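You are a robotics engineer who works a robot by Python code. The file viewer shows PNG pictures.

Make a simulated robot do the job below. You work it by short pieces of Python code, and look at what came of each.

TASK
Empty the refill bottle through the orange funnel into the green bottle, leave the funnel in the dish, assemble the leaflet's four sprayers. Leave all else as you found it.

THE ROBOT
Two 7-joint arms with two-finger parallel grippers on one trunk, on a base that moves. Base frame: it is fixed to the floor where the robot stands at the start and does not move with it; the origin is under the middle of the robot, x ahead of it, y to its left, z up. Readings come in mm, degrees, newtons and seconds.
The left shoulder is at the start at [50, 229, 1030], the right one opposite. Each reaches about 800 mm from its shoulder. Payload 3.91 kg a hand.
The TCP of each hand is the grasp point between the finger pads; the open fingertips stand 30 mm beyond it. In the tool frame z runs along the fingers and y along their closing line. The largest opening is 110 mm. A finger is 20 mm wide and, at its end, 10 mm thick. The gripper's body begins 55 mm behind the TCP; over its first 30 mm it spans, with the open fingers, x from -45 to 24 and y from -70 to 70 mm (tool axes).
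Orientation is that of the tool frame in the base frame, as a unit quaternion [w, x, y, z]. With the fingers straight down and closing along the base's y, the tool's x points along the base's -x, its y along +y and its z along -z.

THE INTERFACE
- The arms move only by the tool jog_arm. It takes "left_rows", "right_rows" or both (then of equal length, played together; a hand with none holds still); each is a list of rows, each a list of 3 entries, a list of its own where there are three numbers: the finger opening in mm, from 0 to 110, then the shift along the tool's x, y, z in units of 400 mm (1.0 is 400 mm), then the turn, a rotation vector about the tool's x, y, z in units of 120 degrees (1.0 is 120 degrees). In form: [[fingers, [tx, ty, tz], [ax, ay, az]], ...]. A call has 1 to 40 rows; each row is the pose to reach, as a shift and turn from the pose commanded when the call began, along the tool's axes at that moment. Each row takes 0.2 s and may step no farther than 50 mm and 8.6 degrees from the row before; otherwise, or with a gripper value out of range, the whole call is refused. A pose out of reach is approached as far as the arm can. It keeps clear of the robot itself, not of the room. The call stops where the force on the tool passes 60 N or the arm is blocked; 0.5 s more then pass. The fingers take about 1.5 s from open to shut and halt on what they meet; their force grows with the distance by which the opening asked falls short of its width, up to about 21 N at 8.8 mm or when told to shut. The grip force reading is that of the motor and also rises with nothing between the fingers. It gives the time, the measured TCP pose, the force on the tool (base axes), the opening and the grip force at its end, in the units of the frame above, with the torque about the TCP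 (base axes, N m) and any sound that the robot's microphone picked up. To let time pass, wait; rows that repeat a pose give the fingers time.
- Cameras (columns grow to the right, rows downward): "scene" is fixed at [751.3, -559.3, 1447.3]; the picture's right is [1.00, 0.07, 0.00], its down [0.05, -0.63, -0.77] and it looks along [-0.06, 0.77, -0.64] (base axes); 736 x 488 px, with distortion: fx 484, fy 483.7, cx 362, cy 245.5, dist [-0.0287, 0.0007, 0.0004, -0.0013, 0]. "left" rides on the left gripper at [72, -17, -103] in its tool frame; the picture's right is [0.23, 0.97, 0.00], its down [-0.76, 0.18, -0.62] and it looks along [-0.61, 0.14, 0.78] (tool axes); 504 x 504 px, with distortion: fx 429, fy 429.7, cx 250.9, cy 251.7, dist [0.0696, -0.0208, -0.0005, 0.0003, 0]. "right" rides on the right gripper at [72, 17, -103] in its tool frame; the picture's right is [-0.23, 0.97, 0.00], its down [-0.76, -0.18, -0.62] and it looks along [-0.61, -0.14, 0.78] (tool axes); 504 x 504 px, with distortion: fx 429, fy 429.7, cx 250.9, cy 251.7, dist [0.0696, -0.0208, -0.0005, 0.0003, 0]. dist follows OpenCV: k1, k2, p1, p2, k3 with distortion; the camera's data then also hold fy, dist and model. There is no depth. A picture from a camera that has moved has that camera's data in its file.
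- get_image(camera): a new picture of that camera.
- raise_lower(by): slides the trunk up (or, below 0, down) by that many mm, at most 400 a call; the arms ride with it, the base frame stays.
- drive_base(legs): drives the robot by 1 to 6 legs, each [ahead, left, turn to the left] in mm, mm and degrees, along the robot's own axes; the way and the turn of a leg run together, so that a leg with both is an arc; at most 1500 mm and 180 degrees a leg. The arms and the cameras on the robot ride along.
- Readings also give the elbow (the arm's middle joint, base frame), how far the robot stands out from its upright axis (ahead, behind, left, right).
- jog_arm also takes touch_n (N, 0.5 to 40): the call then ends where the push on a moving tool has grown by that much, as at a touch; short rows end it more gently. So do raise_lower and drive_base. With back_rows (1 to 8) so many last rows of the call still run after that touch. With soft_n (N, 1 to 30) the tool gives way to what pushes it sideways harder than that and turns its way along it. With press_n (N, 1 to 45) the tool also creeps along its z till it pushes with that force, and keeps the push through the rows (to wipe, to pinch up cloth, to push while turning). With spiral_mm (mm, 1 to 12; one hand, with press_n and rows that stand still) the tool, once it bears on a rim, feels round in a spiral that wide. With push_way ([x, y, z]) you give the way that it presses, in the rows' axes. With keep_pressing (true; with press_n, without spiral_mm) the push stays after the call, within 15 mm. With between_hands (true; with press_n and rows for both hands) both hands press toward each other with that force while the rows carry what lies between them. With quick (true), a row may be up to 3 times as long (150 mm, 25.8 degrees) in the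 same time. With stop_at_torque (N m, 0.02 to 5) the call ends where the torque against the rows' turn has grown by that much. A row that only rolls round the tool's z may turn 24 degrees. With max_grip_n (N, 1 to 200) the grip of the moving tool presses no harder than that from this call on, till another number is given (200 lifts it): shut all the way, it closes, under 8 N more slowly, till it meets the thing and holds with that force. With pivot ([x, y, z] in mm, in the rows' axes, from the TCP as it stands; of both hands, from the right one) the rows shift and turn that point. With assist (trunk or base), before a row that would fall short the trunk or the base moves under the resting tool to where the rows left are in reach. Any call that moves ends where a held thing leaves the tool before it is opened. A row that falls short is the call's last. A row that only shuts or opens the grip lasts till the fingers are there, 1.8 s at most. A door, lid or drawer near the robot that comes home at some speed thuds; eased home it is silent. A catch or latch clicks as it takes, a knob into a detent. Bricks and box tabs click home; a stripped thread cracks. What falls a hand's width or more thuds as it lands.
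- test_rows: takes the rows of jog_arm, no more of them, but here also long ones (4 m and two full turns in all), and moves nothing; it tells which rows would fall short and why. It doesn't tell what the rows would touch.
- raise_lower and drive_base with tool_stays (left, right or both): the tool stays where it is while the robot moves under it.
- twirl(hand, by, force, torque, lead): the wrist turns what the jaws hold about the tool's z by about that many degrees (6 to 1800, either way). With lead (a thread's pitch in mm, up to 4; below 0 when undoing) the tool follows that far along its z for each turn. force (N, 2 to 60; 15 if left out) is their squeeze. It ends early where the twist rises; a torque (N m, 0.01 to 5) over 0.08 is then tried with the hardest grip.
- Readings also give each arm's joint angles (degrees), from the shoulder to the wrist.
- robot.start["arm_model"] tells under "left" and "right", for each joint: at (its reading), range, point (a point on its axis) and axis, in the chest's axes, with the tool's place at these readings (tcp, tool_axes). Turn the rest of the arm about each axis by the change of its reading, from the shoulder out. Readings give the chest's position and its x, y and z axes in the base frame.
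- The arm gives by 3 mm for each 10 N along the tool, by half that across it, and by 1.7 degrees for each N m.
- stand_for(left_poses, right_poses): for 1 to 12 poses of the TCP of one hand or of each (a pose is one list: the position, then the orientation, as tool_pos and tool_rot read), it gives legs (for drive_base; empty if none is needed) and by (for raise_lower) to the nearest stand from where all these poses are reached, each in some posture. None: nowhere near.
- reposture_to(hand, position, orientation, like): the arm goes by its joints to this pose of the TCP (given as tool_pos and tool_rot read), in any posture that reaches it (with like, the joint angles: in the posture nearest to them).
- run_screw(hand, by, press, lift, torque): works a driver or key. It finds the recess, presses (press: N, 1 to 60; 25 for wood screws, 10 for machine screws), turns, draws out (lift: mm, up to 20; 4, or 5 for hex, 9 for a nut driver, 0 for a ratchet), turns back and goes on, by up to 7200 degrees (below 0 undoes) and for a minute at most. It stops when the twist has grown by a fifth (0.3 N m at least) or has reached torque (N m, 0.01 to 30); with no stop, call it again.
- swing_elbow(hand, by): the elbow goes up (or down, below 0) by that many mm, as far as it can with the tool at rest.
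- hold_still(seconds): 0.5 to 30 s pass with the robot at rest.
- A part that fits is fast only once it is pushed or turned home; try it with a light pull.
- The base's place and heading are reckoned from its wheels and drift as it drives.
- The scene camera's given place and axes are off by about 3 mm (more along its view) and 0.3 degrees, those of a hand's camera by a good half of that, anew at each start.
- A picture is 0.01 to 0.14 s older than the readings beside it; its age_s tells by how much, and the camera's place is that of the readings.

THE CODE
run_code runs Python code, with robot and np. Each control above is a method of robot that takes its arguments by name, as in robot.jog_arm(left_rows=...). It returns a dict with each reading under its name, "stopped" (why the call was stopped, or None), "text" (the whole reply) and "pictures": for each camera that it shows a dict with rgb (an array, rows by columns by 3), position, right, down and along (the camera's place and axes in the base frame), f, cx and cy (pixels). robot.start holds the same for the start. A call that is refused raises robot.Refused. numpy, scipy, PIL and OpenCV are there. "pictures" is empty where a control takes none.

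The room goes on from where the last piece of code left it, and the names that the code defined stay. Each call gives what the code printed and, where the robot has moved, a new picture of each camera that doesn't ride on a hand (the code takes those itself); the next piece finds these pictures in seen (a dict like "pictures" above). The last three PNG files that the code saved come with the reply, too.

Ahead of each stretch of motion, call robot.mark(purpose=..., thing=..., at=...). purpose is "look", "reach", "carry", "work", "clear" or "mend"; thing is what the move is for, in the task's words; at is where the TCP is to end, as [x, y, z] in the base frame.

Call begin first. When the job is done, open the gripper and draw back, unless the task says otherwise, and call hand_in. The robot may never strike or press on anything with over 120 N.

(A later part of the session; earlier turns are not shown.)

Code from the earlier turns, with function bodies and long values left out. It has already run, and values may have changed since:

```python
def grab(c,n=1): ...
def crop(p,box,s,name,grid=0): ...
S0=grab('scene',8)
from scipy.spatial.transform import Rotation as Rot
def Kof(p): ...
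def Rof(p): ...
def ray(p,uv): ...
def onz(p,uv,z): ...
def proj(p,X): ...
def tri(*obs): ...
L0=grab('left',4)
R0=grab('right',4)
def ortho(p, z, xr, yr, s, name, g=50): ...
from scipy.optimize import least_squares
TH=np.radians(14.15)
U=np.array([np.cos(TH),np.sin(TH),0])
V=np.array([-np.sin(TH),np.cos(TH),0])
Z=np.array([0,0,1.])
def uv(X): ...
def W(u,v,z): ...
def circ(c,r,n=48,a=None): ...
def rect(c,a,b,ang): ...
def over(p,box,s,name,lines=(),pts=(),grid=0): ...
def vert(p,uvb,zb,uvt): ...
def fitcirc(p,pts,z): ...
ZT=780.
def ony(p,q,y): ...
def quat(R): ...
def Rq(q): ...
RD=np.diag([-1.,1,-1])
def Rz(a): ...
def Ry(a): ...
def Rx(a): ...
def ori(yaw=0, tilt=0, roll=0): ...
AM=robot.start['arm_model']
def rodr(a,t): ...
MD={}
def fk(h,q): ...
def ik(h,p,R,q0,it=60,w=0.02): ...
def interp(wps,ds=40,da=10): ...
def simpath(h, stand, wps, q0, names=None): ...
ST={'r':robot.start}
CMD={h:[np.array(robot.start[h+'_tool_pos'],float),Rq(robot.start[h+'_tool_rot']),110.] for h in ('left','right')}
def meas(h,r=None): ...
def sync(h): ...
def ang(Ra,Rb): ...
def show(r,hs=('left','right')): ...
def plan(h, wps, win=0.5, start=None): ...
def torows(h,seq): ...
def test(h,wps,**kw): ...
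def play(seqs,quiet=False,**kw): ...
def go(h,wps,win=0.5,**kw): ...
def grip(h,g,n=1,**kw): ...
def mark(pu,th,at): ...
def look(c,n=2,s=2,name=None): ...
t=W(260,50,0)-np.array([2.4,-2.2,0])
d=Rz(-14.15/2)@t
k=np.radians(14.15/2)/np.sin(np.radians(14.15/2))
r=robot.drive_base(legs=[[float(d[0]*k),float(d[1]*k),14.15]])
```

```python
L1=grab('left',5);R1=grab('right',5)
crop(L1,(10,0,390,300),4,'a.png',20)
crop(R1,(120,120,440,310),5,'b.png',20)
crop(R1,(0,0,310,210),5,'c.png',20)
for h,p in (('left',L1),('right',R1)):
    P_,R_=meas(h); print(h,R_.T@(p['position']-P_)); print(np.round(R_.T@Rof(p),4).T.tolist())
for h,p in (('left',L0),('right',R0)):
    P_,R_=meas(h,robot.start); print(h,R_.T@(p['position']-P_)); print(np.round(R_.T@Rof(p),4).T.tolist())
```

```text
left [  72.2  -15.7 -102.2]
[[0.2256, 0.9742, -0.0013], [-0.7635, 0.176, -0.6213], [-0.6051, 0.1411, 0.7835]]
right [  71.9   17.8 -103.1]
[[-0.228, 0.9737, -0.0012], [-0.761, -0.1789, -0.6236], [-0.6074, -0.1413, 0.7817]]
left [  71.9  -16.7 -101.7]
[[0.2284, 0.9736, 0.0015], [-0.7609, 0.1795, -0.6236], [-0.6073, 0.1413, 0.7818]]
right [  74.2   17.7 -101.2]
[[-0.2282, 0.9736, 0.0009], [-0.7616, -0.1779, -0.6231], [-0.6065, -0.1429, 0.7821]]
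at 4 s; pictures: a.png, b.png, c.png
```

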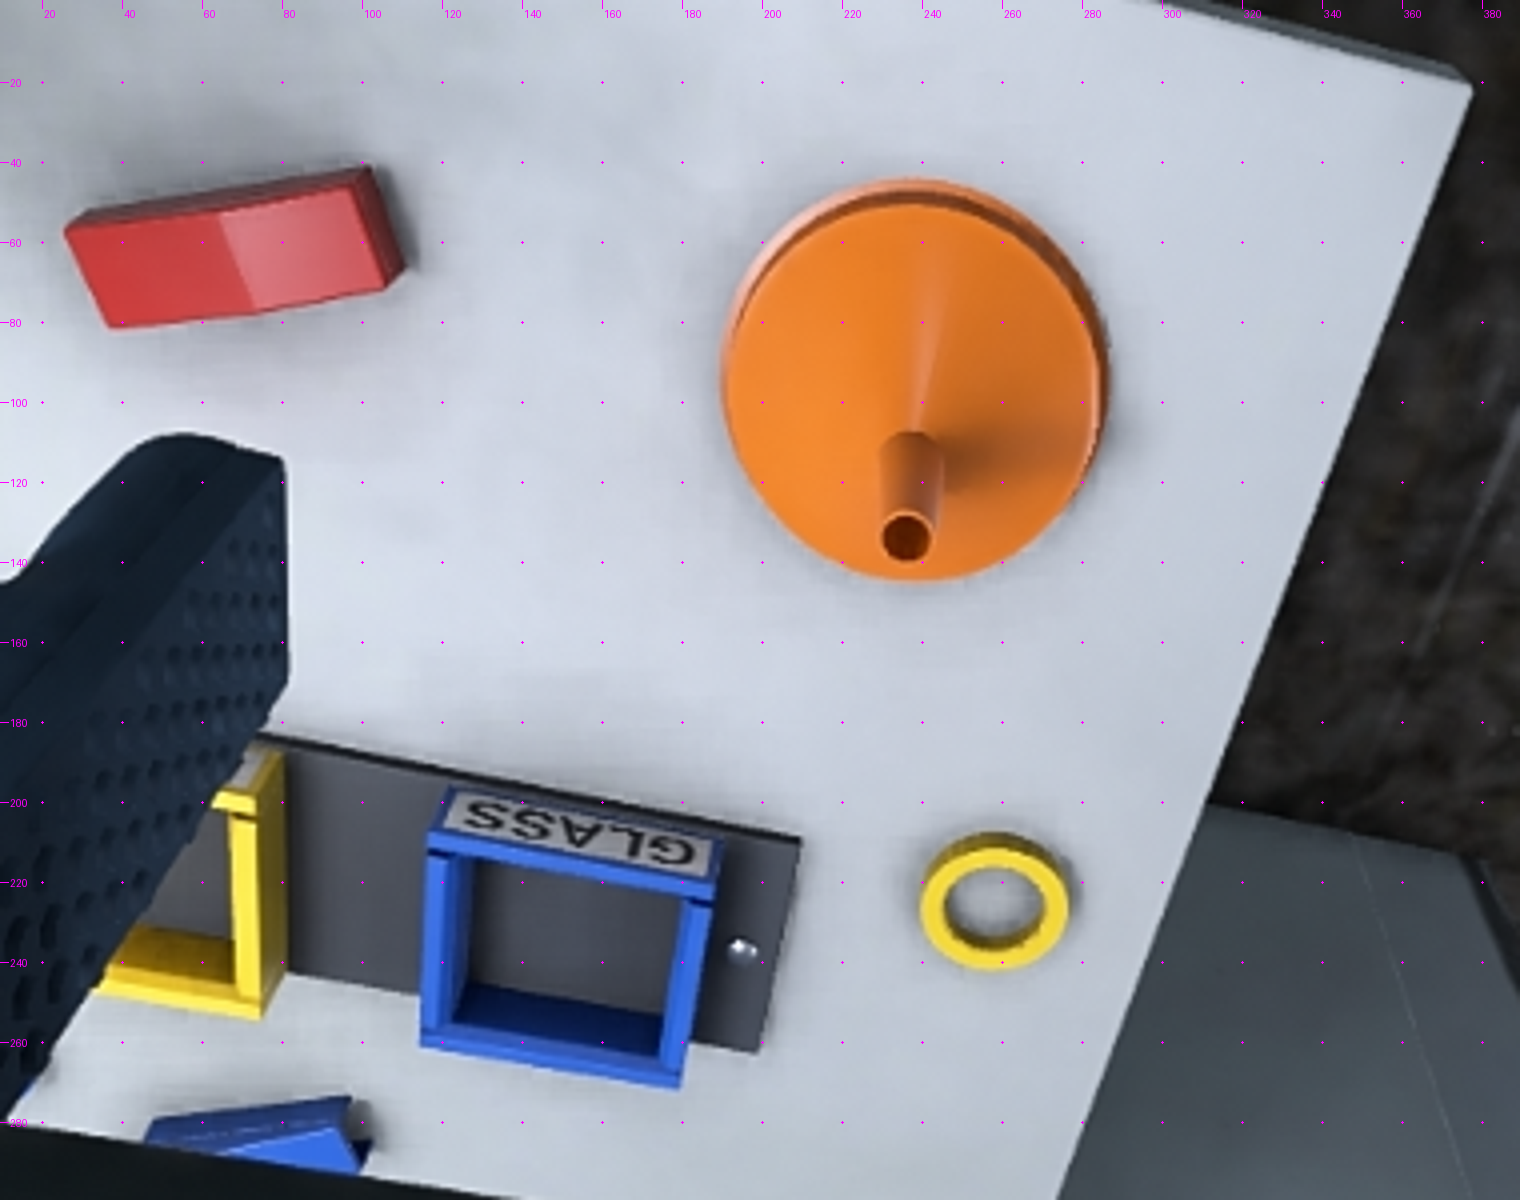

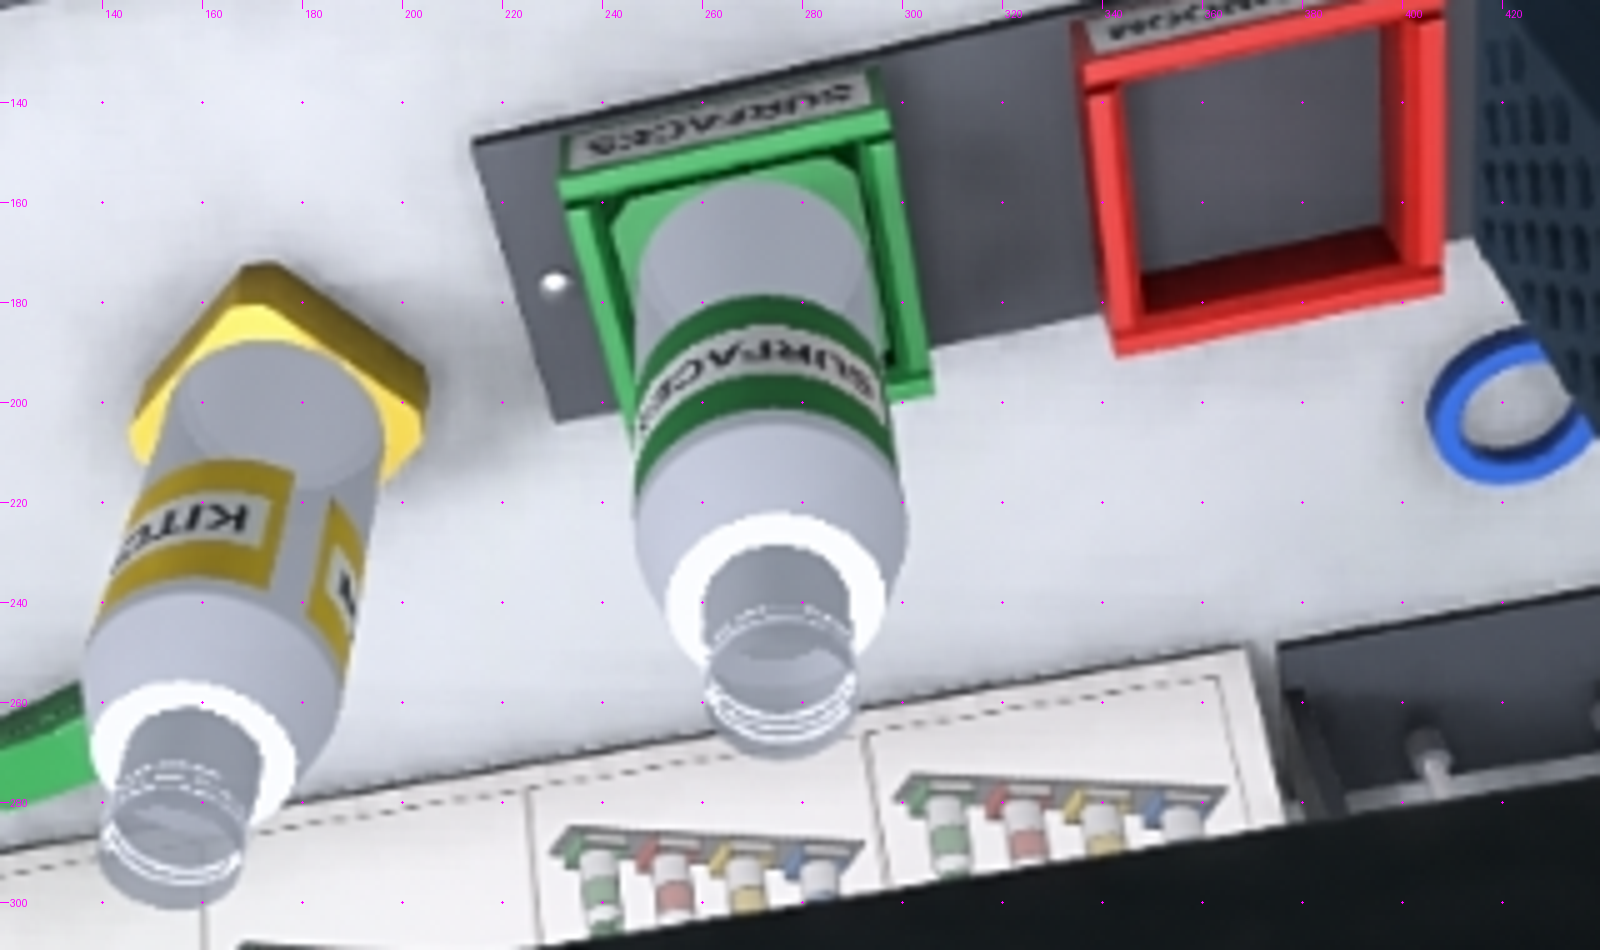

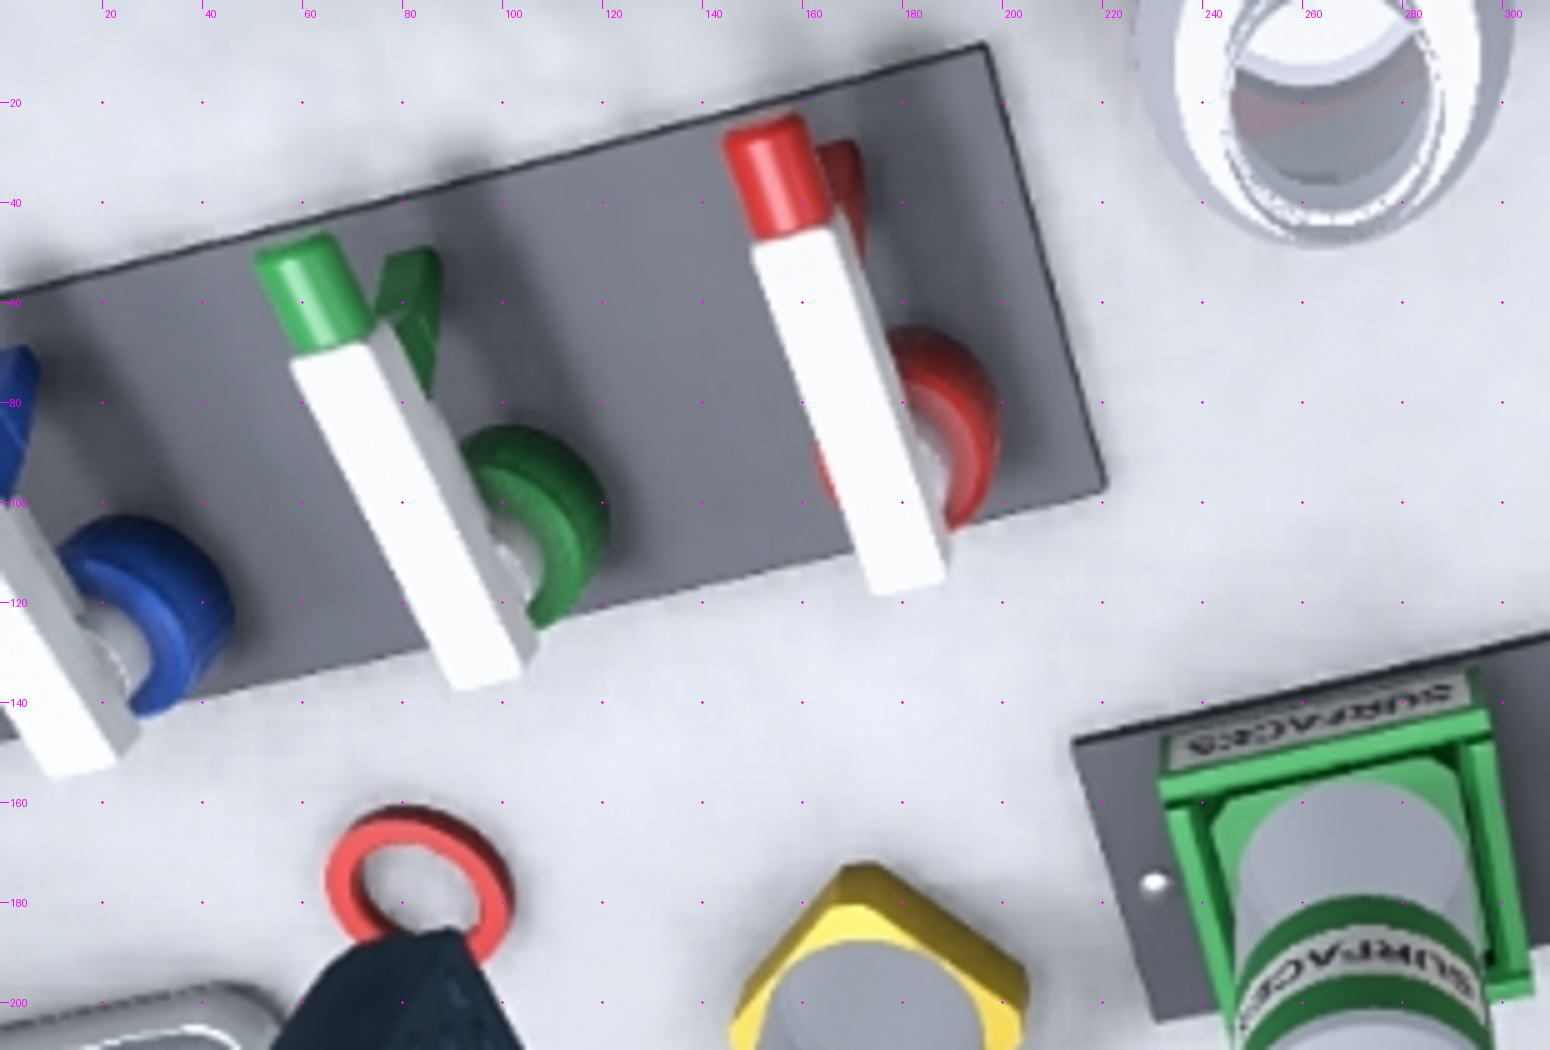

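```python
OBS={'S0':{'tc':(283.2,140.8),'ftip':(315.3,127.3),'yring':(362,140),'bFL':(365.3,146.5),'bBL':(392.5,144.8),'bBR':(398.5,157.5),'bFR':(370.8,159.3),'yBL':(402.7,166.3),'yFL':(373.5,168.8),'yFR':(379.2,183.7),'yBR':(409.7,181.2),'rFL':(383.5,194.7),'rFR':(390.3,212.2),'gFL':(394.7,224.8),'gFR':(402.7,245.8),'screw':(421.3,256.2),'pFR':(404.3,263.0),'gneck':(422,172.8),'yneck':(450.4,211.7),'rring':(427.8,322.3),'hpFR':(363.8,407.8),'hpFL':(334.6,262.7),'rhBR':(375.5,249),'ghBR':(385.3,280.5),'bhBR':(397,316.7)},
'L1':{'tc':(377.75,22),'ftip':(236,133.5),'yring':(258.25,226.5),'bFR':(116.75,206.5),'bFL':(189,219.75),'bBL':(179.5,271.75),'bBR':(114.5,261.25),'yBL':(74.75,254.25)},
'R1':{'pFR':(214.1,148.7),'screw':(230.3,175.9),'gFR':(230.9,156.1),'gFL':(297.1,140.9),'gBL':(306.5,198.3),'rFR':(336.1,132.5),'rBR':(342.9,190.9),'rBL':(408.3,178.1),'gneck':(275.9,257.1),'yneck':(153.7,289.1),'rring':(83.3,176.3),'hpFL':(196.7,8.7),'rhBR':(173.9,118.9),'ghBR':(90.5,137.7),'bhBR':(9.5,155.3)},
'L0':{'ftip':(427.2,342)},'R0':{'hpFR':(183,307.5)}}
def moved(p,x):
    q=dict(p); R=Rot.from_rotvec(np.radians(x[3:6])).as_matrix()@Rof(p); q['position']=p['position']+x[:3]; q['right'],q['down'],q['along']=R.T; return q
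names=sorted({k for o in OBS.values() for k in o if not(k[0] in 'bygr' and k[1:] in('FL','FR','BL','BR'))})
def sockpt(k,s):
    i='gryb'.index(k[0]); c=W(s[0],s[1],s[2]); Rr=Rz(np.degrees(TH)+s[3])
    return c+Rr@np.array([(1 if k[1]=='B' else -1)*s[5]/2,i*s[4]+(1 if k[2]=='L' else -1)*s[5]/2,0])
CAMS=dict(S0=S0,L1=L1,R1=R1,L0=L0,R0=R0); SIG=dict(S0=(5,.35),L1=(1.2,.15),R1=(1.2,.15),L0=(5,.3),R0=(5,.3))
X0=[tri(*[(CAMS[c],OBS[c][n]) for c in OBS if n in OBS[c]])[0] for n in names]
def res(x,out=False):
    cs={c:moved(CAMS[c],x[6*i:6*i+6]) for i,c in enumerate(CAMS)}; s=x[30:36]; Pt=dict(zip(names,x[36:].reshape(-1,3))); r=[]
    for i,c in enumerate(CAMS):
        r+=list(x[6*i:6*i+3]/SIG[c][0])+list(x[6*i+3:6*i+6]/SIG[c][1])
        for n,q in OBS[c].items():
            e=proj(cs[c],Pt[n] if n in Pt else sockpt(n,s))-q; r+=list(e/0.5)
            if out and np.abs(e).max()>.7: print(c,n,e)
    return (cs,s,Pt) if out else np.array(r)
sol=least_squares(res,np.r_[np.zeros(30),850,64,805,0,120,76,np.ravel(X0)],loss='soft_l1')
cs,sk,Pt=res(sol.x,True); print(np.round(sol.x[:30].reshape(5,6),2).tolist()); print('sock',np.round(sk,2).tolist())
for n in Pt: print(n,uv(Pt[n]))
SA,LA,RA=cs['S0'],cs['L1'],cs['R1']
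```

```text
S0 bFR [-0.4  0.8]
S0 gFL [ 0.  -0.8]
S0 rring [-1.1  0.2]
[[0.98, -0.09, -2.4, -0.05, -0.12, 0.15], [0.88, 0.1, -0.65, 0.04, 0.05, -0.04], [-0.79, -0.21, 0.94, -0.02, 0.01, 0.05], [-2.65, 1.65, -1.06, 0.01, 0.06, 0.06], [0.55, 0.51, 0.29, 0.01, -0.02, 0.02]]
sock [846.83, 55.86, 809.75, 0.17, 119.94, 76.06]
bhBR [ 743.7 -200.6  843.7]
ftip [675.4 479.9 864.9]
ghBR [ 743.5 -111.2  843. ]
gneck [847.4  56.  957. ]
hpFL [666.4  20.1 782.5]
hpFR [ 667.6 -318.9  779.7]
pFR [808.8  -3.8 781.6]
rhBR [742.9 -22.  843.4]
rring [ 808.7 -171.1  784. ]
screw [846.6   6.6 785.3]
tc [586.6 583.8 780.2]
yneck [865.  -70.3 951.3]
yring [812.4 533.8 788.5]
at 4 s; pictures: none, as the robot has not moved
```

```python
ZT=779.
def px(box,s,pts): return [(box[0]+x/s-.5,box[1]+y/s-.5) for x,y in pts]
c,r=fitcirc(LA,px((10,0),4,[(722,360),(760,255),(830,195),(915,177),(1000,199),(1075,270),(1107,365)]),ZT); print('rim',uv(c),r)
for z in (783,785,787,789):
    c2,r2=fitcirc(LA,px((10,0),4,[(724,400),(745,480),(810,555),(915,582),(1020,548),(1085,470),(1098,380),(1040,255),(920,203),(800,240)]),z); print('lip',uv(c2),r2)
for z in (860,865,870,875): print('tip',uv(onz(LA,(236,133.5),z)),fitcirc(LA,px((10,0),4,[(882,536),(906,509),(932,536),(906,563)]),z)[1],'S',uv(onz(SA,(315.3,127.3),z)))
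for z in (815,820,825,830): c3,r3=fitcirc(LA,px((10,0),4,[(881,460),(890,440),(912,431),(935,441),(944,464)]),z); print('root',uv(c3),r3)
print('L0 refill',[ (uv(a),b) for a,b in [fitcirc(cs['L0'],[(137,259),(145,253),(156,250.5),(170,255),(179,264),(182,274)],ZT)]])
print('L0 funnel',[ (uv(a),b) for a,b in [fitcirc(cs['L0'],[(397,246.3),(380,250.5),(366,260.5),(358,273),(356.3,285)],ZT)]])
rf=W(663,223,ZT); fu=c.copy()
over(SA,(285,115,365,265),9,'a.png',[circ(rf,24.5),circ(rf+Z*65,24.5),circ(rf+Z*115,24.5),circ(rf+Z*150,18),circ(fu,r),circ(fu+Z*7,r),circ(fu+Z*47,7),circ(fu+Z*90,5)])
```

```text
rim [675.6 480.  779. ] 46.31172583051061
lip [678.4 479.8 783. ] 44.92958398358743
lip [677.7 479.7 785. ] 44.713549820039276
lip [677.  479.6 787. ] 44.4975156564788
lip [676.3 479.5 789. ] 44.281481492923554
tip [677.4 480.2 860. ] 5.473602211294124 S [676.6 490.6 860. ]
tip [675.3 479.9 865. ] 5.392858438925506 S [675.9 480.2 865. ]
tip [673.1 479.6 870. ] 5.312114666567245 S [675.1 469.8 870. ]
tip [671.  479.3 875. ] 5.2313708941975685 S [674.4 459.3 875. ]
root [679.3 481.  815. ] 7.149797837942351
root [677.4 480.7 820. ] 7.056689116391764
root [675.5 480.4 825. ] 6.963580394736357
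root [673.6 480.1 830. ] 6.870471673247212
L0 refill [(array([659.6, 225.7, 779. ]), np.float64(24.380197297106065))]
L0 funnel [(array([673.7, 474.8, 779. ]), np.float64(40.92869243823556))]
at 4 s; pictures: a.png
```

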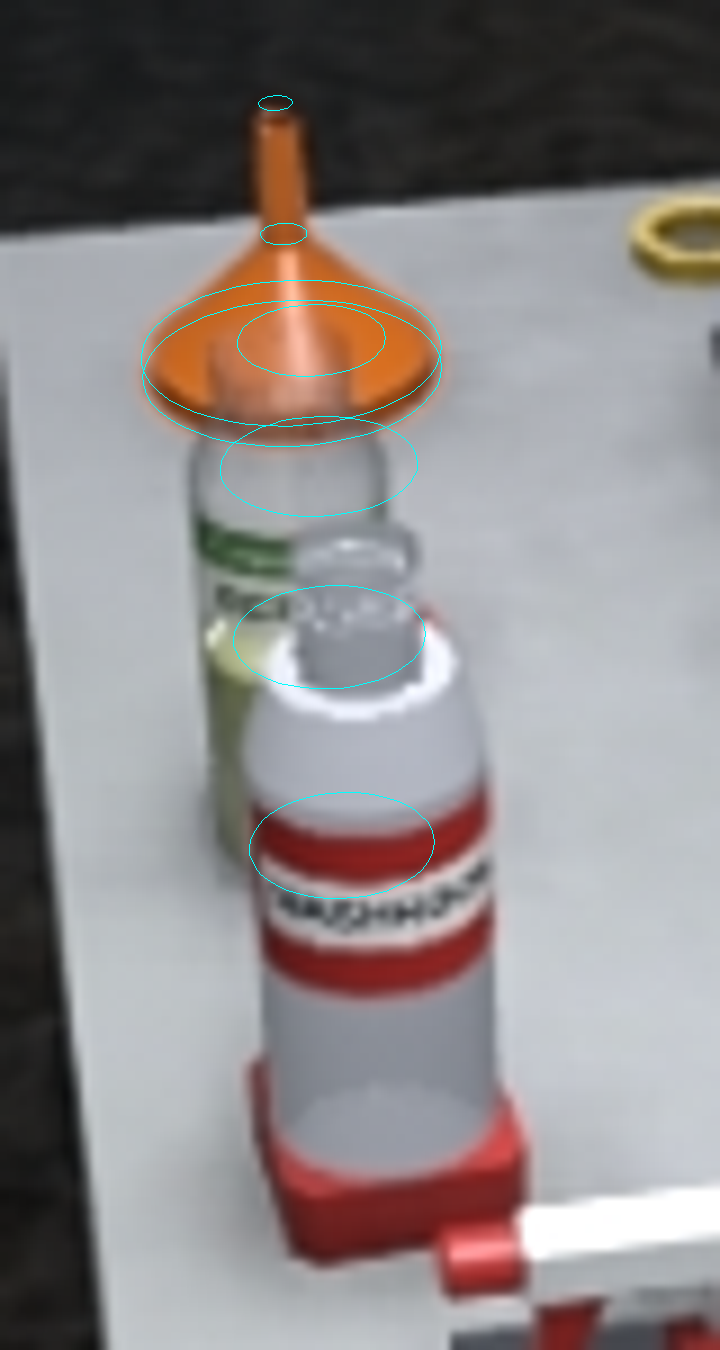

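```python
FU=W(675.6,480,837); GB=W(847.2,56,957)
wa=[(W(640,480,1000),ori(0,45,90),50,200,42),(W(655,480,885),ori(0,90,179.9),50,200,42),(FU,ori(0,90,180),50,80)]
wb=[(W(676,480,960),ori(0,90,180),None,150),(W(730,350,1050),ori(-12,90,90),None,200,42),(W(835,75,1050),ori(-35,90,0),None,200,42),(GB+Z*45,ori(-35,90,0),None,100)]
test('left',wa); test('left',wa+wb)
def stand_now():
    r=ST['r']; c=uv(r['chest position']); return (c[0],c[1],r['robot x, y, heading'][2]-np.degrees(TH),c[2])
print(stand_now())
simpath('left',stand_now(),[w[:2] for w in wa+wb],ST['r']['left_joint angles'])
```

```text
test 30 rows: left hand would fall short: row 27, 28, 29, 30 (row 27: joint 3, 6 at its end (1 is at the shoulder); short by 2.0 mm and 23.0 degrees; another posture of the arm reaches the last pose; with assist the robot looks for a place from which the rows are in reach)
test 58 rows: left hand would fall short: row 18, 19, 20, 21, 22, 23, 24, 25, 26, 27, 28, 29, 30, 31, 32, 33, 34, 35, 36, 37, 38, 39, 40 (row 18: joint 3, 6 at its end (1 is at the shoulder); short by 3.0 mm and 22.0 degrees; another posture of the arm reaches the last pose; with assist the robot looks for a place from which the rows are in reach)
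(np.float64(256.27218623780203), np.float64(53.1644294702512), np.float64(0.25), np.float64(1110.1))
  0 err 0 worst 0 [ 45. 116. -52. 132.  75. -36. -53.] elb [ 227.  568. 1204.] wr [ 506.  480. 1134.]
  1 err 0 worst 0 [ 33.  94. -87. 120. -73. -59. -31.] elb [ 304.  593. 1112.] wr [465. 480. 885.]
  2 err 0 worst 0 [ 27.  85. -83. 110. -75. -59. -30.] elb [ 328.  589. 1069.] wr [486. 480. 837.]
  3 err 0 worst 0 [ 30. 102. -72. 127. -63. -50. -34.] elb [ 285.  589. 1155.] wr [486. 480. 960.]
  4 err 0 worst 0 [ 43.  89. -57. 135. -23. -36.  15.] elb [ 328.  592. 1101.] wr [ 544.  390. 1050.]
  5 err 0 worst 0 [ 47.  27. -48. 108.  12. -35.  39.] elb [522. 410. 928.] wr [ 679.  184. 1050.]
  6 err 0 worst 0 [ 43.  22. -49. 101.   5. -29.  39.] elb [513. 386. 904.] wr [ 692.  165. 1002.]
at 4 s; pictures: scene
```

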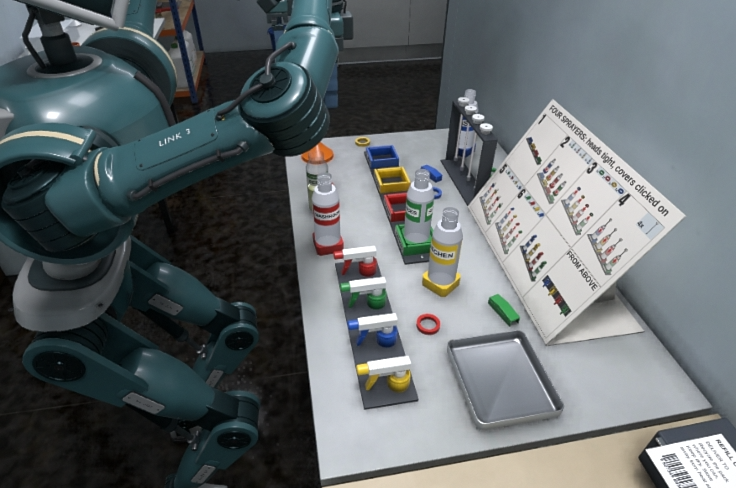

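```python
import itertools
def tq(h,wps,**kw):
    seq=plan(h,wps,**kw); n=len(seq)
    if n>40: seq=[seq[i] for i in np.round(np.linspace(0,n-1,40)).astype(int)]
    t=robot.test_rows(**{h+'_rows':torows(h,seq)})['text']
    return n,t
for gy in (0,15,30):
  for mid in [(W(640,480,1000),ori(0,45,90)),(W(680,480,1020),ori(-30,55,60)),(W(660,480,950),ori(20,45,110)),(W(660,480,930),ori(0,30,90)),(W(700,480,1050),ori(0,65,90))]:
    wa=[(mid[0],mid[1],50,200,42),(W(660,480,885),ori(gy,90,179.9),50,200,42),(FU,ori(gy,90,180),50,80)]
    wb=[(W(676,480,960),ori(gy,90,180),None,150),(W(730,350,1030),ori(-12,90,90),None,200,42),(W(835,135,1020),ori(-35,90,0),None,200,42)]
    n,t=tq('left',wa); print(gy,uv(mid[0]),n,t[:170])
    if 'short' not in t: print('    ',tq('left',wa+wb)[1][:260])
```

```text
0 [ 640.  480. 1000.] 30 left hand would fall short: row 27, 28, 29, 30 (row 27: joint 3, 6 at its end (1 is at the shoulder); short by 2.0 mm and 22.0 degrees; another posture of the arm reaches
0 [ 680.  480. 1020.] 32 left hand would fall short: row 29, 30, 31, 32 (row 29: joint 3, 5 at its end (1 is at the shoulder); short by 5.0 mm and 77.0 degrees; another posture of the arm reaches
0 [660. 480. 950.] 29 every row is in reach
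     every row is in reach
0 [660. 480. 930.] 30 every row is in reach
     every row is in reach
0 [ 700.  480. 1050.] 30 left hand would fall short: row 27, 28, 29, 30 (row 27: joint 3, 6 at its end (1 is at the shoulder); short by 2.0 mm and 22.0 degrees; another posture of the arm reaches
15 [ 640.  480. 1000.] 29 every row is in reach
     every row is in reach
15 [ 680.  480. 1020.] 32 every row is in reach
     every row is in reach
15 [660. 480. 950.] 28 every row is in reach
     every row is in reach
15 [660. 480. 930.] 29 every row is in reach
     every row is in reach
15 [ 700.  480. 1050.] 30 every row is in reach
     every row is in reach
30 [ 640.  480. 1000.] 29 every row is in reach
     every row is in reach
30 [ 680.  480. 1020.] 32 every row is in reach
     every row is in reach
30 [660. 480. 950.] 27 every row is in reach
     every row is in reach
30 [660. 480. 930.] 29 every row is in reach
     every row is in reach
30 [ 700.  480. 1050.] 30 every row is in reach
     every row is in reach
at 4 s; pictures: scene
```

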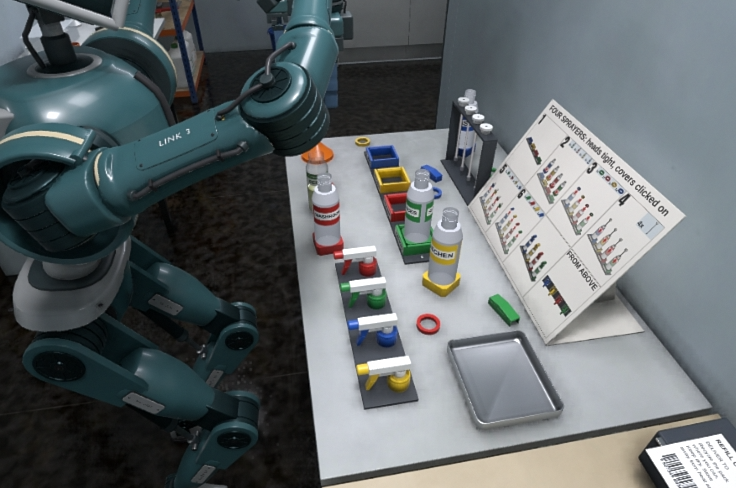

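```python
RF=ori(15,90,180)
wl=[(W(660,480,960),ori(20,45,110),50,200,42),(FU-RF[:,2]*14+Z*38,ori(15,90,179.9),50,200,42)]
wr=[(W(735,-85,1130),ori(52,30),110,120,30)]
print(tq('left',wl),tq('right',wr))
mark('reach','orange funnel',FU)
r=play({'left':plan('left',wl),'right':plan('right',wr)})
L2=look('left');R2=look('right')
over(L2,(0,0,504,400),2.5,'left.png',[circ(W(675.6,480,779),46),circ(W(675.6,480,825),7),circ(W(675.6,480,865),5.4)],grid=50)
```

```text
(25, 'every row is in reach') (13, 'every row is in reach')
left uvz [661.9 477.2 874.4] cmd-err [-0.1  0.8 -0.6] 0.3 deg gap 50.0 gf 0.0 F [ 0.3  0.7 -1.3] T [-0.01, -0.02, 0.01] q [ -2.  86. -50. 123. -56. -69. -49.] elb [ 315.  591. 1068.]
right uvz [ 735.7  -85.5 1129.9] cmd-err [ 0.7 -0.5 -0.1] 0.1 deg gap 110.1 gf 0.1 F [ 0.7 -0.5  0. ] T [-0.01, -0.02, 0.0] q [ 100.   45.  -67.  102.  -81.   87. -171.] elb [ 535. -385. 1156.]
t 9.0 stopped: None | left joints allow a turn about the tool's z of: [120.0, -220.0] / right joints allow a turn about the tool's z of: [350.0, 0.0]
at 9 s; pictures: scene, right.png, left.png
```

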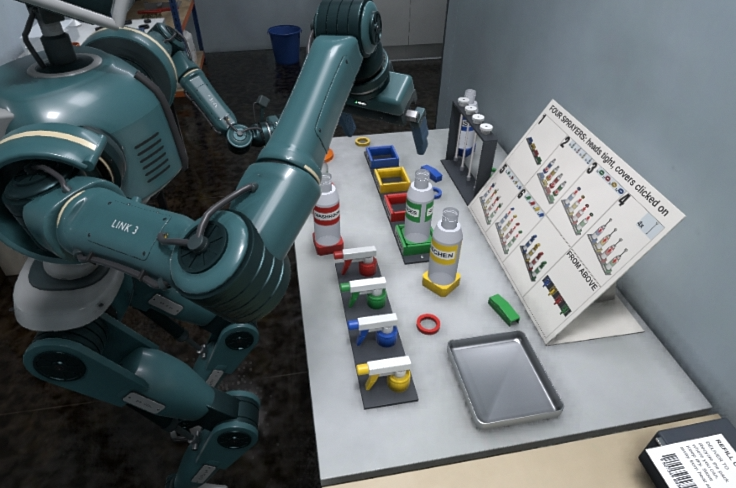

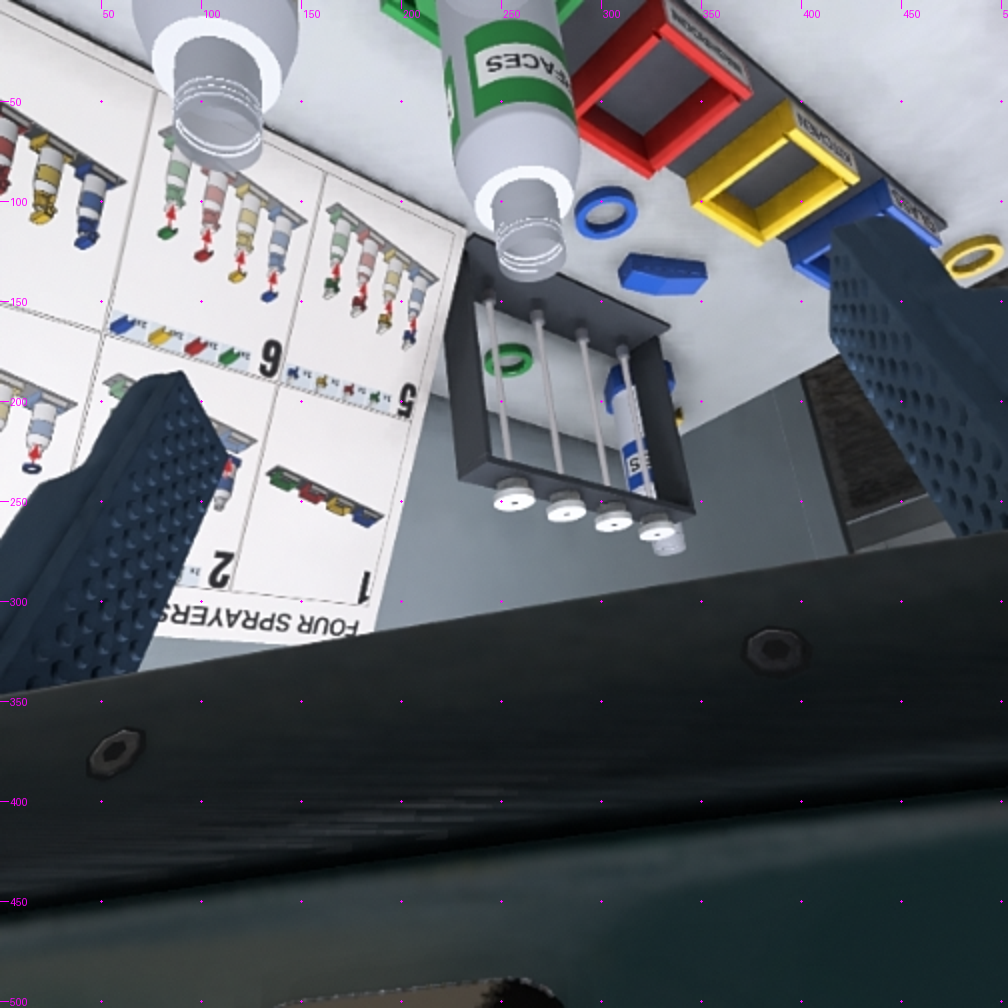

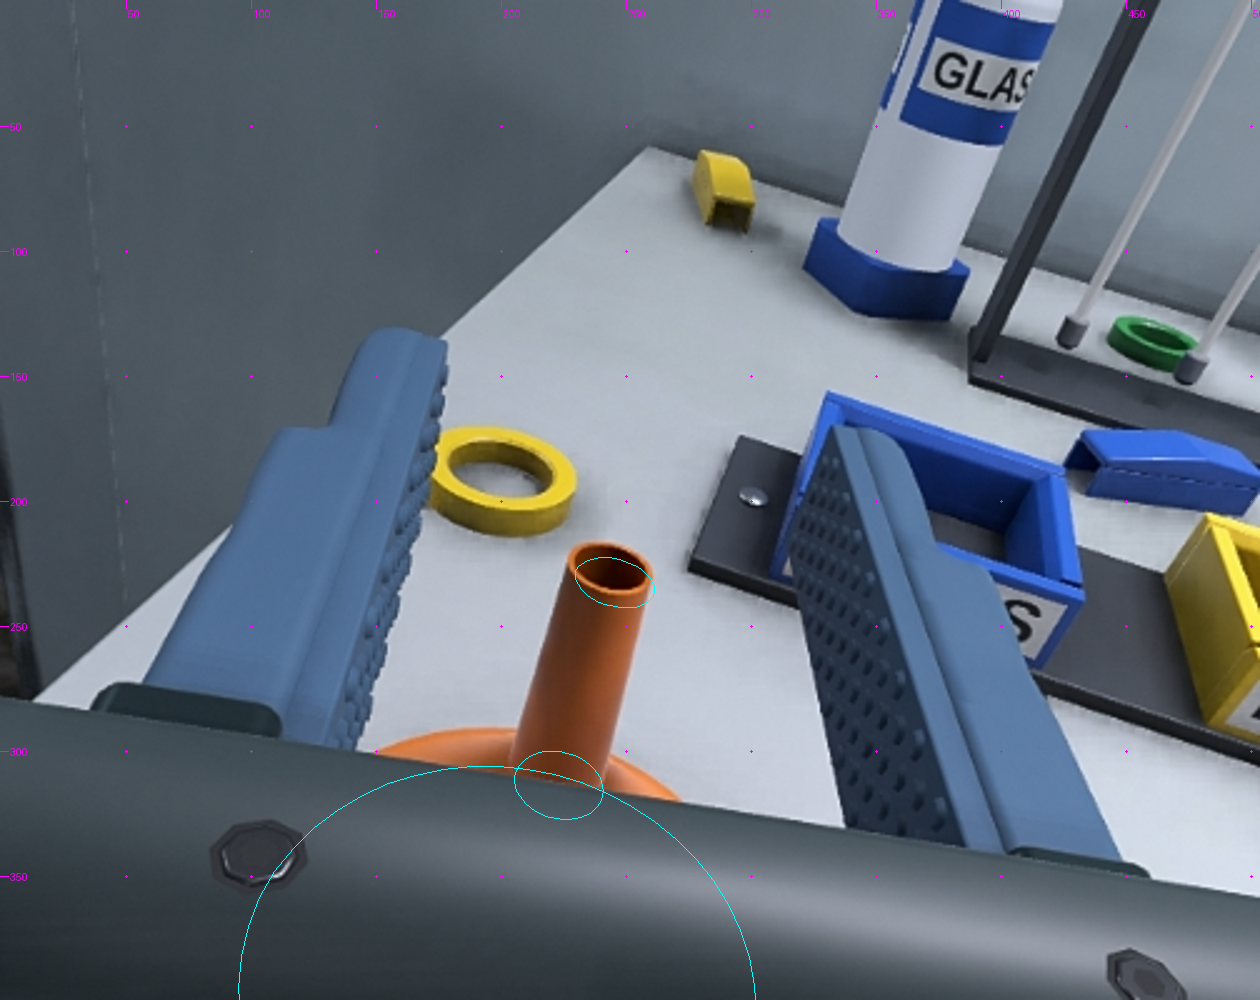

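```python
L2=grab('left',4);R2=grab('right',4); RD2=ST['r']
print(tri((L2,(242.8,227)),(LA,(236,133.5))),uv(tri((L2,(242.8,227)),(LA,(236,133.5)))[0]))
FU=W(675.8,480.2,838)
mark('reach','orange funnel',FU)
go('left',[(FU,RF,50,70)],win=0.4)
grip('left',0)
L3=look('left')
def fingers(h,g=None):
    P_,R_=meas(h); g=g or ST['r'][h+'_finger_gap']
    return [np.array([P_+R_@np.array([x,s*g/2,z]) for x,z in [(10,-20),(10,30),(-10,30),(-10,-20)]]) for s in (1,-1)]
over(L3,(80,60,400,340),4,'left.png',fingers('left')+[circ(W(675.6,480,825),7),circ(W(675.6,480,865),5.4)],grid=20)
```

```text
(array([536.1, 630.6, 867.9]), [0.7, 0.7]) [674.  480.4 867.9]
left uvz [676.8 479.7 839.1] cmd-err [ 1.  -0.5  1.1] 0.2 deg gap 50.0 gf 0.1 F [-0.5 -1.   1.1] T [0.03, 0.02, 0.0] q [ -1.  78. -50. 115. -60. -66. -48.] elb [ 317.  582. 1029.]
t 10.5 stopped: None | left joints allow a turn about the tool's z of: [120.0, -360.0]
left uvz [677.  479.7 839.2] cmd-err [ 1.2 -0.5  1.2] 0.1 deg gap 13.7 gf 20.7 F [-0.7  0.2  0.7] T [0.01, -0.01, -0.01] q [ -1.  78. -50. 115. -60. -66. -48.] elb [ 317.  582. 1029.]
t 11.4 stopped: None | left joints allow a turn about the tool's z of: [120.0, -360.0]
at 11 s; pictures: scene, left.png
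```

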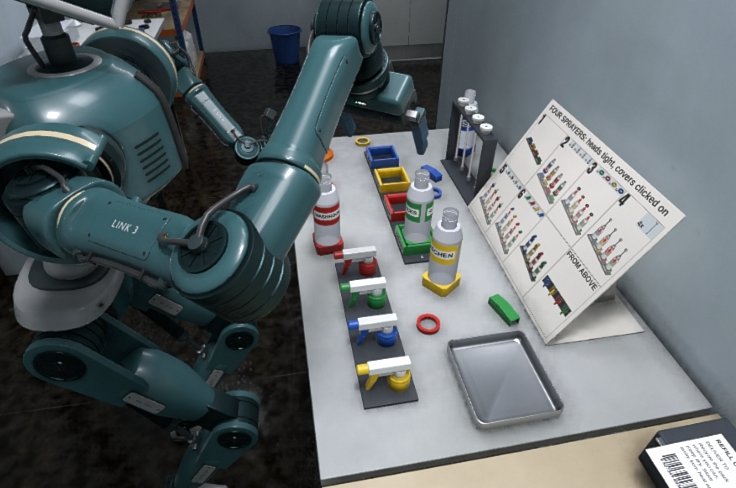

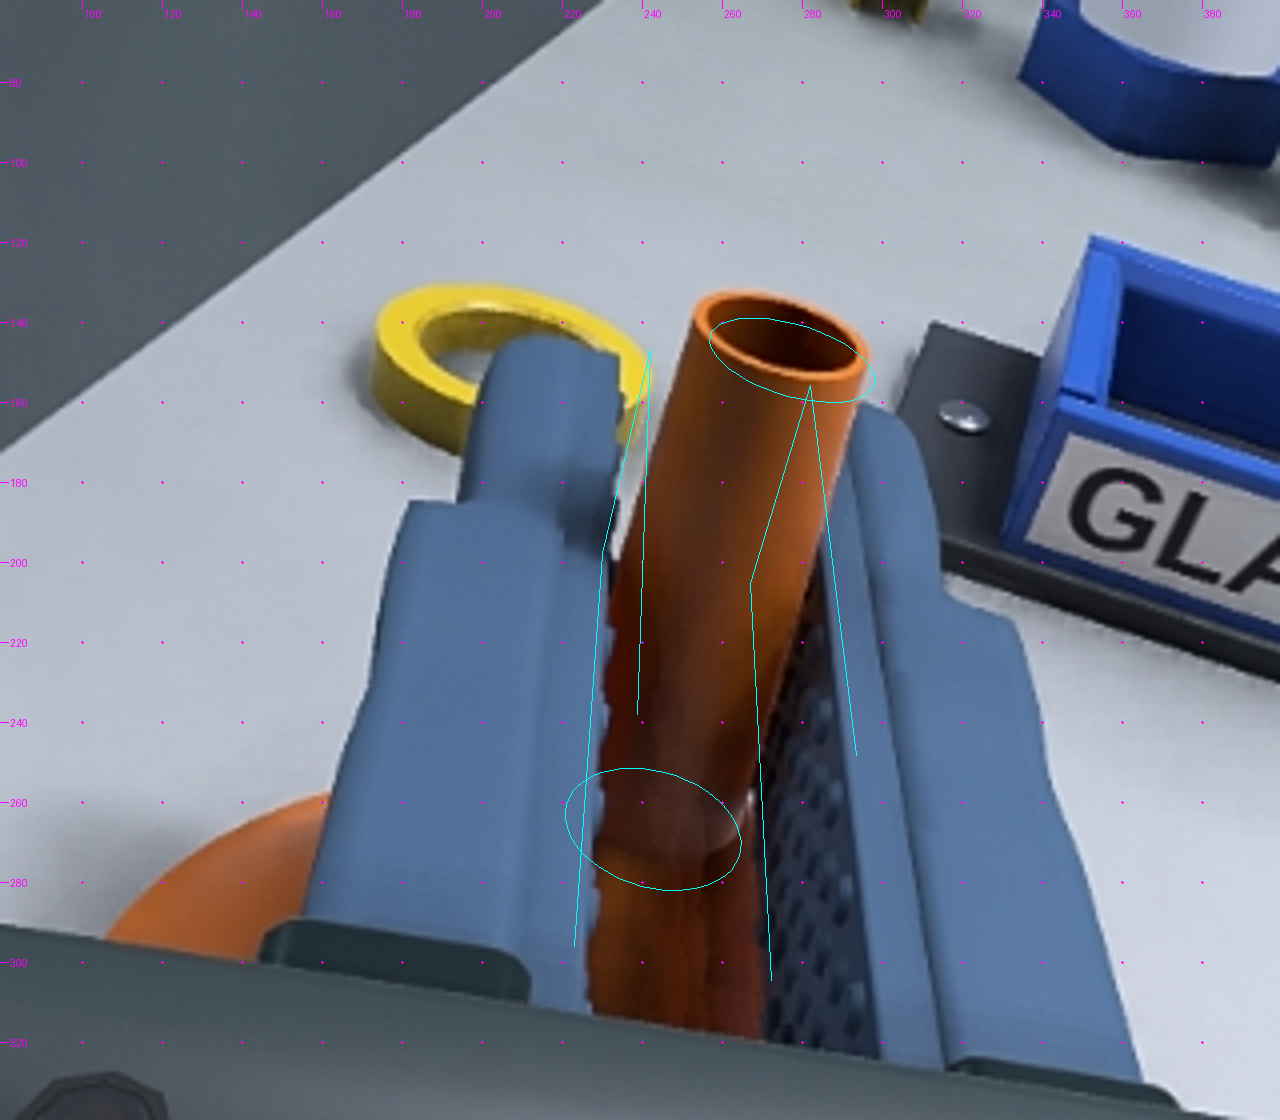

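```python
SOCK={c:W(846.8,55.9,0)+Rz(0.17)@V*120*i for i,c in enumerate(['green','red','yellow','blue'])}
OBST={'refill':('c',656,226,26,930),'red':('c',659,91,30,953),'yellow':('c',865,-71,30,953),'green':('c',847,56,29,957),'blue':('c',1099,450,30,953),
 'rack':('b',1025,1070,180,405,985),'table':('b',587,1210,-900,585,779),'wall':('b',1212,1500,-900,1000,2500),'heads':('b',655,750,-300,-10,845),'socks':('b',808,885,15,455,810)}
def handpts(h,g):
    S=[]
    for s in (1,-1):
        for z in (25,10,-10,-30,-50):
            for x in(-5,5): S.append((x,s*(g/2+5+(3 if z<10 else 0)),z,5+(3 if z<10 else 0)))
    for x in (-37,-10,16):
        for y in (-62,-31,0,31,62):
            for z in (-63,-80): S.append((x,y,z,8))
    S+=[(72,-17 if h=='left' else 17,-103,28),(0,0,-115,52),(0,0,-150,48),(0,0,-190,50)]
    return np.array(S,float)
def leafdist(Pu):
    # leaflet: sheet leaning back from u=1000, with its prop
    u,v,z=Pu.T; n=np.array([-np.cos(np.radians(35)),np.sin(np.radians(35))])
    d=np.stack([(u-1003)*n[0]+(z-779)*n[1],v-178,-265-v,z-1040],1); return np.where(d.max(1)>0,np.linalg.norm(np.maximum(d,0),axis=1),d.max(1))
def clear(h,seq,extra=None,skip=(),top=4):
    best={}
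    for i,(p,R,g) in enumerate(seq):
        S=handpts(h,max(g,ST['r'][h+'_finger_gap']) if g==0 else g)
        if extra is not None: S=np.vstack([S,extra])
        X=p+S[:,:3]@R.T; Pu=np.c_[X@U,X@V,X[:,2]]
        for n,o in list(OBST.items())+[('leaf',None)]:
            if n in skip: continue
            if o is None: d=leafdist(Pu)
            else:
                if o[0]=='c': D=np.c_[np.hypot(Pu[:,0]-o[1],Pu[:,1]-o[2])-o[3],Pu[:,2]-o[4]]
                else: D=np.c_[np.maximum(o[1]-Pu[:,0],Pu[:,0]-o[2]),np.maximum(o[3]-Pu[:,1],Pu[:,1]-o[4]),Pu[:,2]-o[5]]
                d=np.where(D.max(1)>0,np.linalg.norm(np.maximum(D,0),axis=1),D.max(1))
            d=d-S[:,3]; k=d.argmin()
            if n not in best or d[k]<best[n][0]: best[n]=(round(float(d[k])),i,S[k,:3].round().tolist())
    print('clear',sorted(best.items(),key=lambda kv:kv[1][0])[:top])
print('leaflet',[uv(onz(SA,q,ZT)) for q in [(467.7,205),(545,344.5)]], uv(tri((SA,(552.5,98.5)),(R2,(186,317)))[0]))
print('green neck',uv(tri((RA,(275.9,257.1)),(SA,(422,172.8)),(R2,(265.5,127)))[0]))
RG=ori(-40,90,0)
wb=[(W(676,480,950),RF,None,160),(W(745,340,1040),ori(-12,90,90),None,200,42),(W(830,110,1030),RG,None,200,42),(W(847,56,1003),RG,None,120)]
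print(tq('left',wb)); clear('left',plan('left',wb),extra=np.array([[-45,0,0,46.]]),top=6)
```

```text
leaflet [array([1010.2,  178.5,  779. ]), array([1000.4, -251.5,  779. ])] [1161.4  174.7 1034.8]
green neck [848.2  55.8 957.7]
(31, 'every row is in reach')
clear [('table', (-25, 0, [-45.0, 0.0, 0.0])), ('refill', (30, 24, [72.0, -17.0, -103.0])), ('green', (33, 30, [5.0, -15.0, -10.0])), ('red', (34, 30, [0.0, 0.0, -190.0])), ('yellow', (80, 30, [5.0, -12.0, 25.0])), ('socks', (89, 1, [-45.0, 0.0, 0.0]))]
at 11 s; pictures: scene
```

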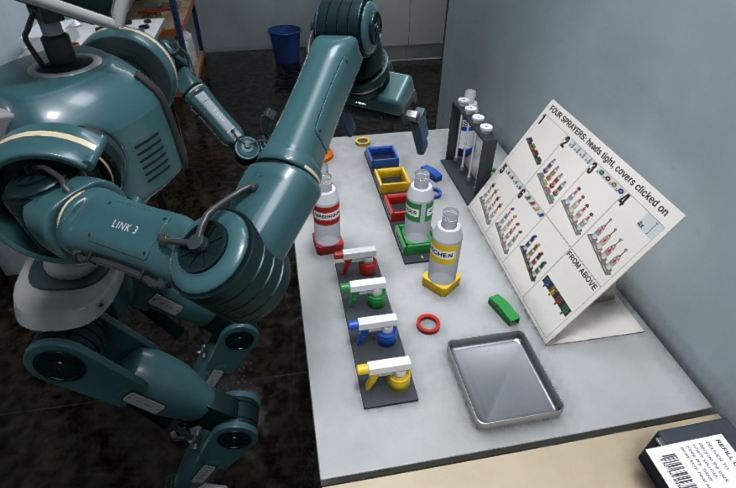

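```python
def shoulder(h):
    r=ST['r']; return np.array(r['chest position'])+np.array(r['chest axes']).T@np.array([50,229 if h=='left' else -229,0.])
def obsdist(Pu,skip=()):
    out={}
    for n,o in OBST.items():
        if n in skip: continue
        if o[0]=='c': D=np.c_[np.hypot(Pu[:,0]-o[1],Pu[:,1]-o[2])-o[3],Pu[:,2]-o[4]]
        else: D=np.c_[np.maximum(o[1]-Pu[:,0],Pu[:,0]-o[2]),np.maximum(o[3]-Pu[:,1],Pu[:,1]-o[4]),Pu[:,2]-o[5]]
        out[n]=np.where(D.max(1)>0,np.linalg.norm(np.maximum(D,0),axis=1),D.max(1)).min()
    return out
def elbows(h,p,R,sh=None):
    sh=shoulder(h) if sh is None else sh; w=p-190*R[:,2]; d=np.linalg.norm(w-sh); e=(w-sh)/d
    a=(310**2-301**2+d*d)/(2*d); rr=np.sqrt(max(310**2-a*a,0)); up=Z-e*(e@Z); up/=np.linalg.norm(up); out=np.cross(up,e)*(1 if h=='left' else -1)
    for t in (45,70,90,110,135,160):
        el=sh+a*e+rr*(np.cos(np.radians(t))*up+np.sin(np.radians(t))*out)
        X=w+np.outer(np.linspace(0,1,15),el-w); o=obsdist(np.c_[X@U,X@V,X[:,2]]); k=min(o,key=o.get)
        print('   swivel',t,'elbow',np.round(uv(el)),k,round(o[k]-52),'bend %.0f'%np.degrees(np.arccos(R[:,2]@(w-el)/301)))
for y in (-60,-70,-80):
    print(y); elbows('left',W(847,56,970),ori(y,90,0))
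    RG=ori(y,90,0)
    wb=[(W(676,480,960),RF,None,160),(W(770,340,1060),ori(y/2+5,90,90),None,200,42),(W(840,110,1040),RG,None,200,42),(W(847,56,1003),RG,None,120),(W(847,56,970),RG,None,120)]
    print(tq('left',wb))
```

```text
-60
   swivel 45 elbow [ 594.  381. 1169.] refill 28 bend 44
   swivel 70 elbow [ 579.  429. 1102.] refill 24 bend 28
   swivel 90 elbow [ 561.  443. 1038.] refill 17 bend 17
   swivel 110 elbow [540. 434. 975.] refill 4 bend 15
   swivel 135 elbow [513. 392. 908.] refill -18 bend 27
   swivel 160 elbow [490. 324. 864.] refill -46 bend 43
(34, 'every row is in reach')
-70
   swivel 45 elbow [ 596.  379. 1158.] refill 51 bend 49
   swivel 70 elbow [ 583.  421. 1097.] refill 45 bend 36
   swivel 90 elbow [ 567.  433. 1039.] refill 36 bend 30
   swivel 110 elbow [549. 425. 981.] refill 22 bend 31
   swivel 135 elbow [527. 386. 919.] refill -2 bend 40
   swivel 160 elbow [509. 323. 880.] refill -31 bend 54
(34, 'every row is in reach')
-80
   swivel 45 elbow [ 602.  368. 1143.] refill 70 bend 58
   swivel 70 elbow [ 590.  405. 1089.] refill 62 bend 49
   swivel 90 elbow [ 577.  415. 1039.] refill 52 bend 46
   swivel 110 elbow [562. 407. 988.] refill 37 bend 47
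   swivel 135 elbow [545. 372. 935.] refill 11 bend 55
   swivel 160 elbow [531. 318. 900.] refill -21 bend 66
(35, 'every row is in reach')
at 11 s; pictures: scene
```

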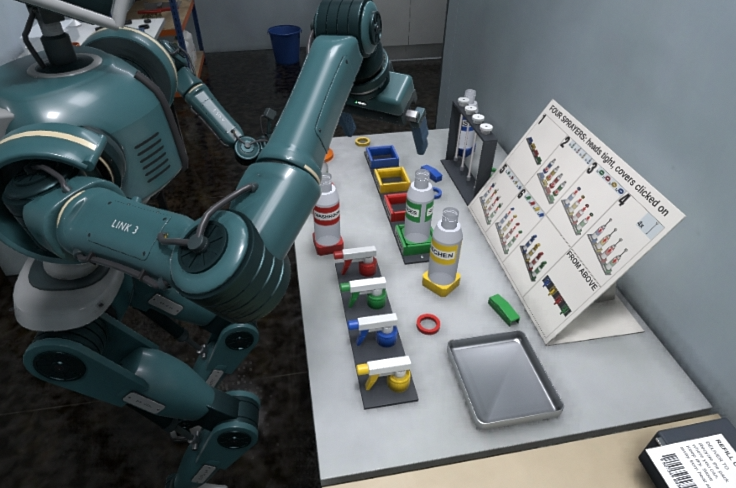

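```python
RG=ori(-78,90,0)
wb=[(W(676,480,960),RF,None,160),(W(780,340,1060),ori(-33,90,90),None,200,42),(W(842,100,1045),RG,None,200,42),(W(847.5,56,1022),RG,None,120)]
print(tq('left',wb)); clear('left',plan('left',wb)[4:],extra=np.array([[-45,0,0,46.]]))
mark('carry','orange funnel',W(847.5,56,970))
go('left',wb)
L4=look('left');R4=look('right')
```

```text
(32, 'every row is in reach')
clear [('green', (47, 27, [72.0, -17.0, -103.0])), ('table', (81, 0, [-45.0, 0.0, 0.0])), ('red', (92, 27, [16.0, -62.0, -80.0])), ('yellow', (92, 27, [5.0, -12.0, 25.0]))]
left uvz [ 847.8   55.3 1020.9] cmd-err [ 0.3 -0.7 -1.1] 0.3 deg gap 13.7 gf 20.8 F [-0.  -0.1  0.8] T [0.02, 0.01, 0.0] q [  94.   29. -115.   74.   36.   41.   58.] elb [ 585.  414. 1124.]
t 18.4 stopped: None | left joints allow a turn about the tool's z of: [280.0, -130.0]
at 18 s; pictures: scene, left.png, right.png
```

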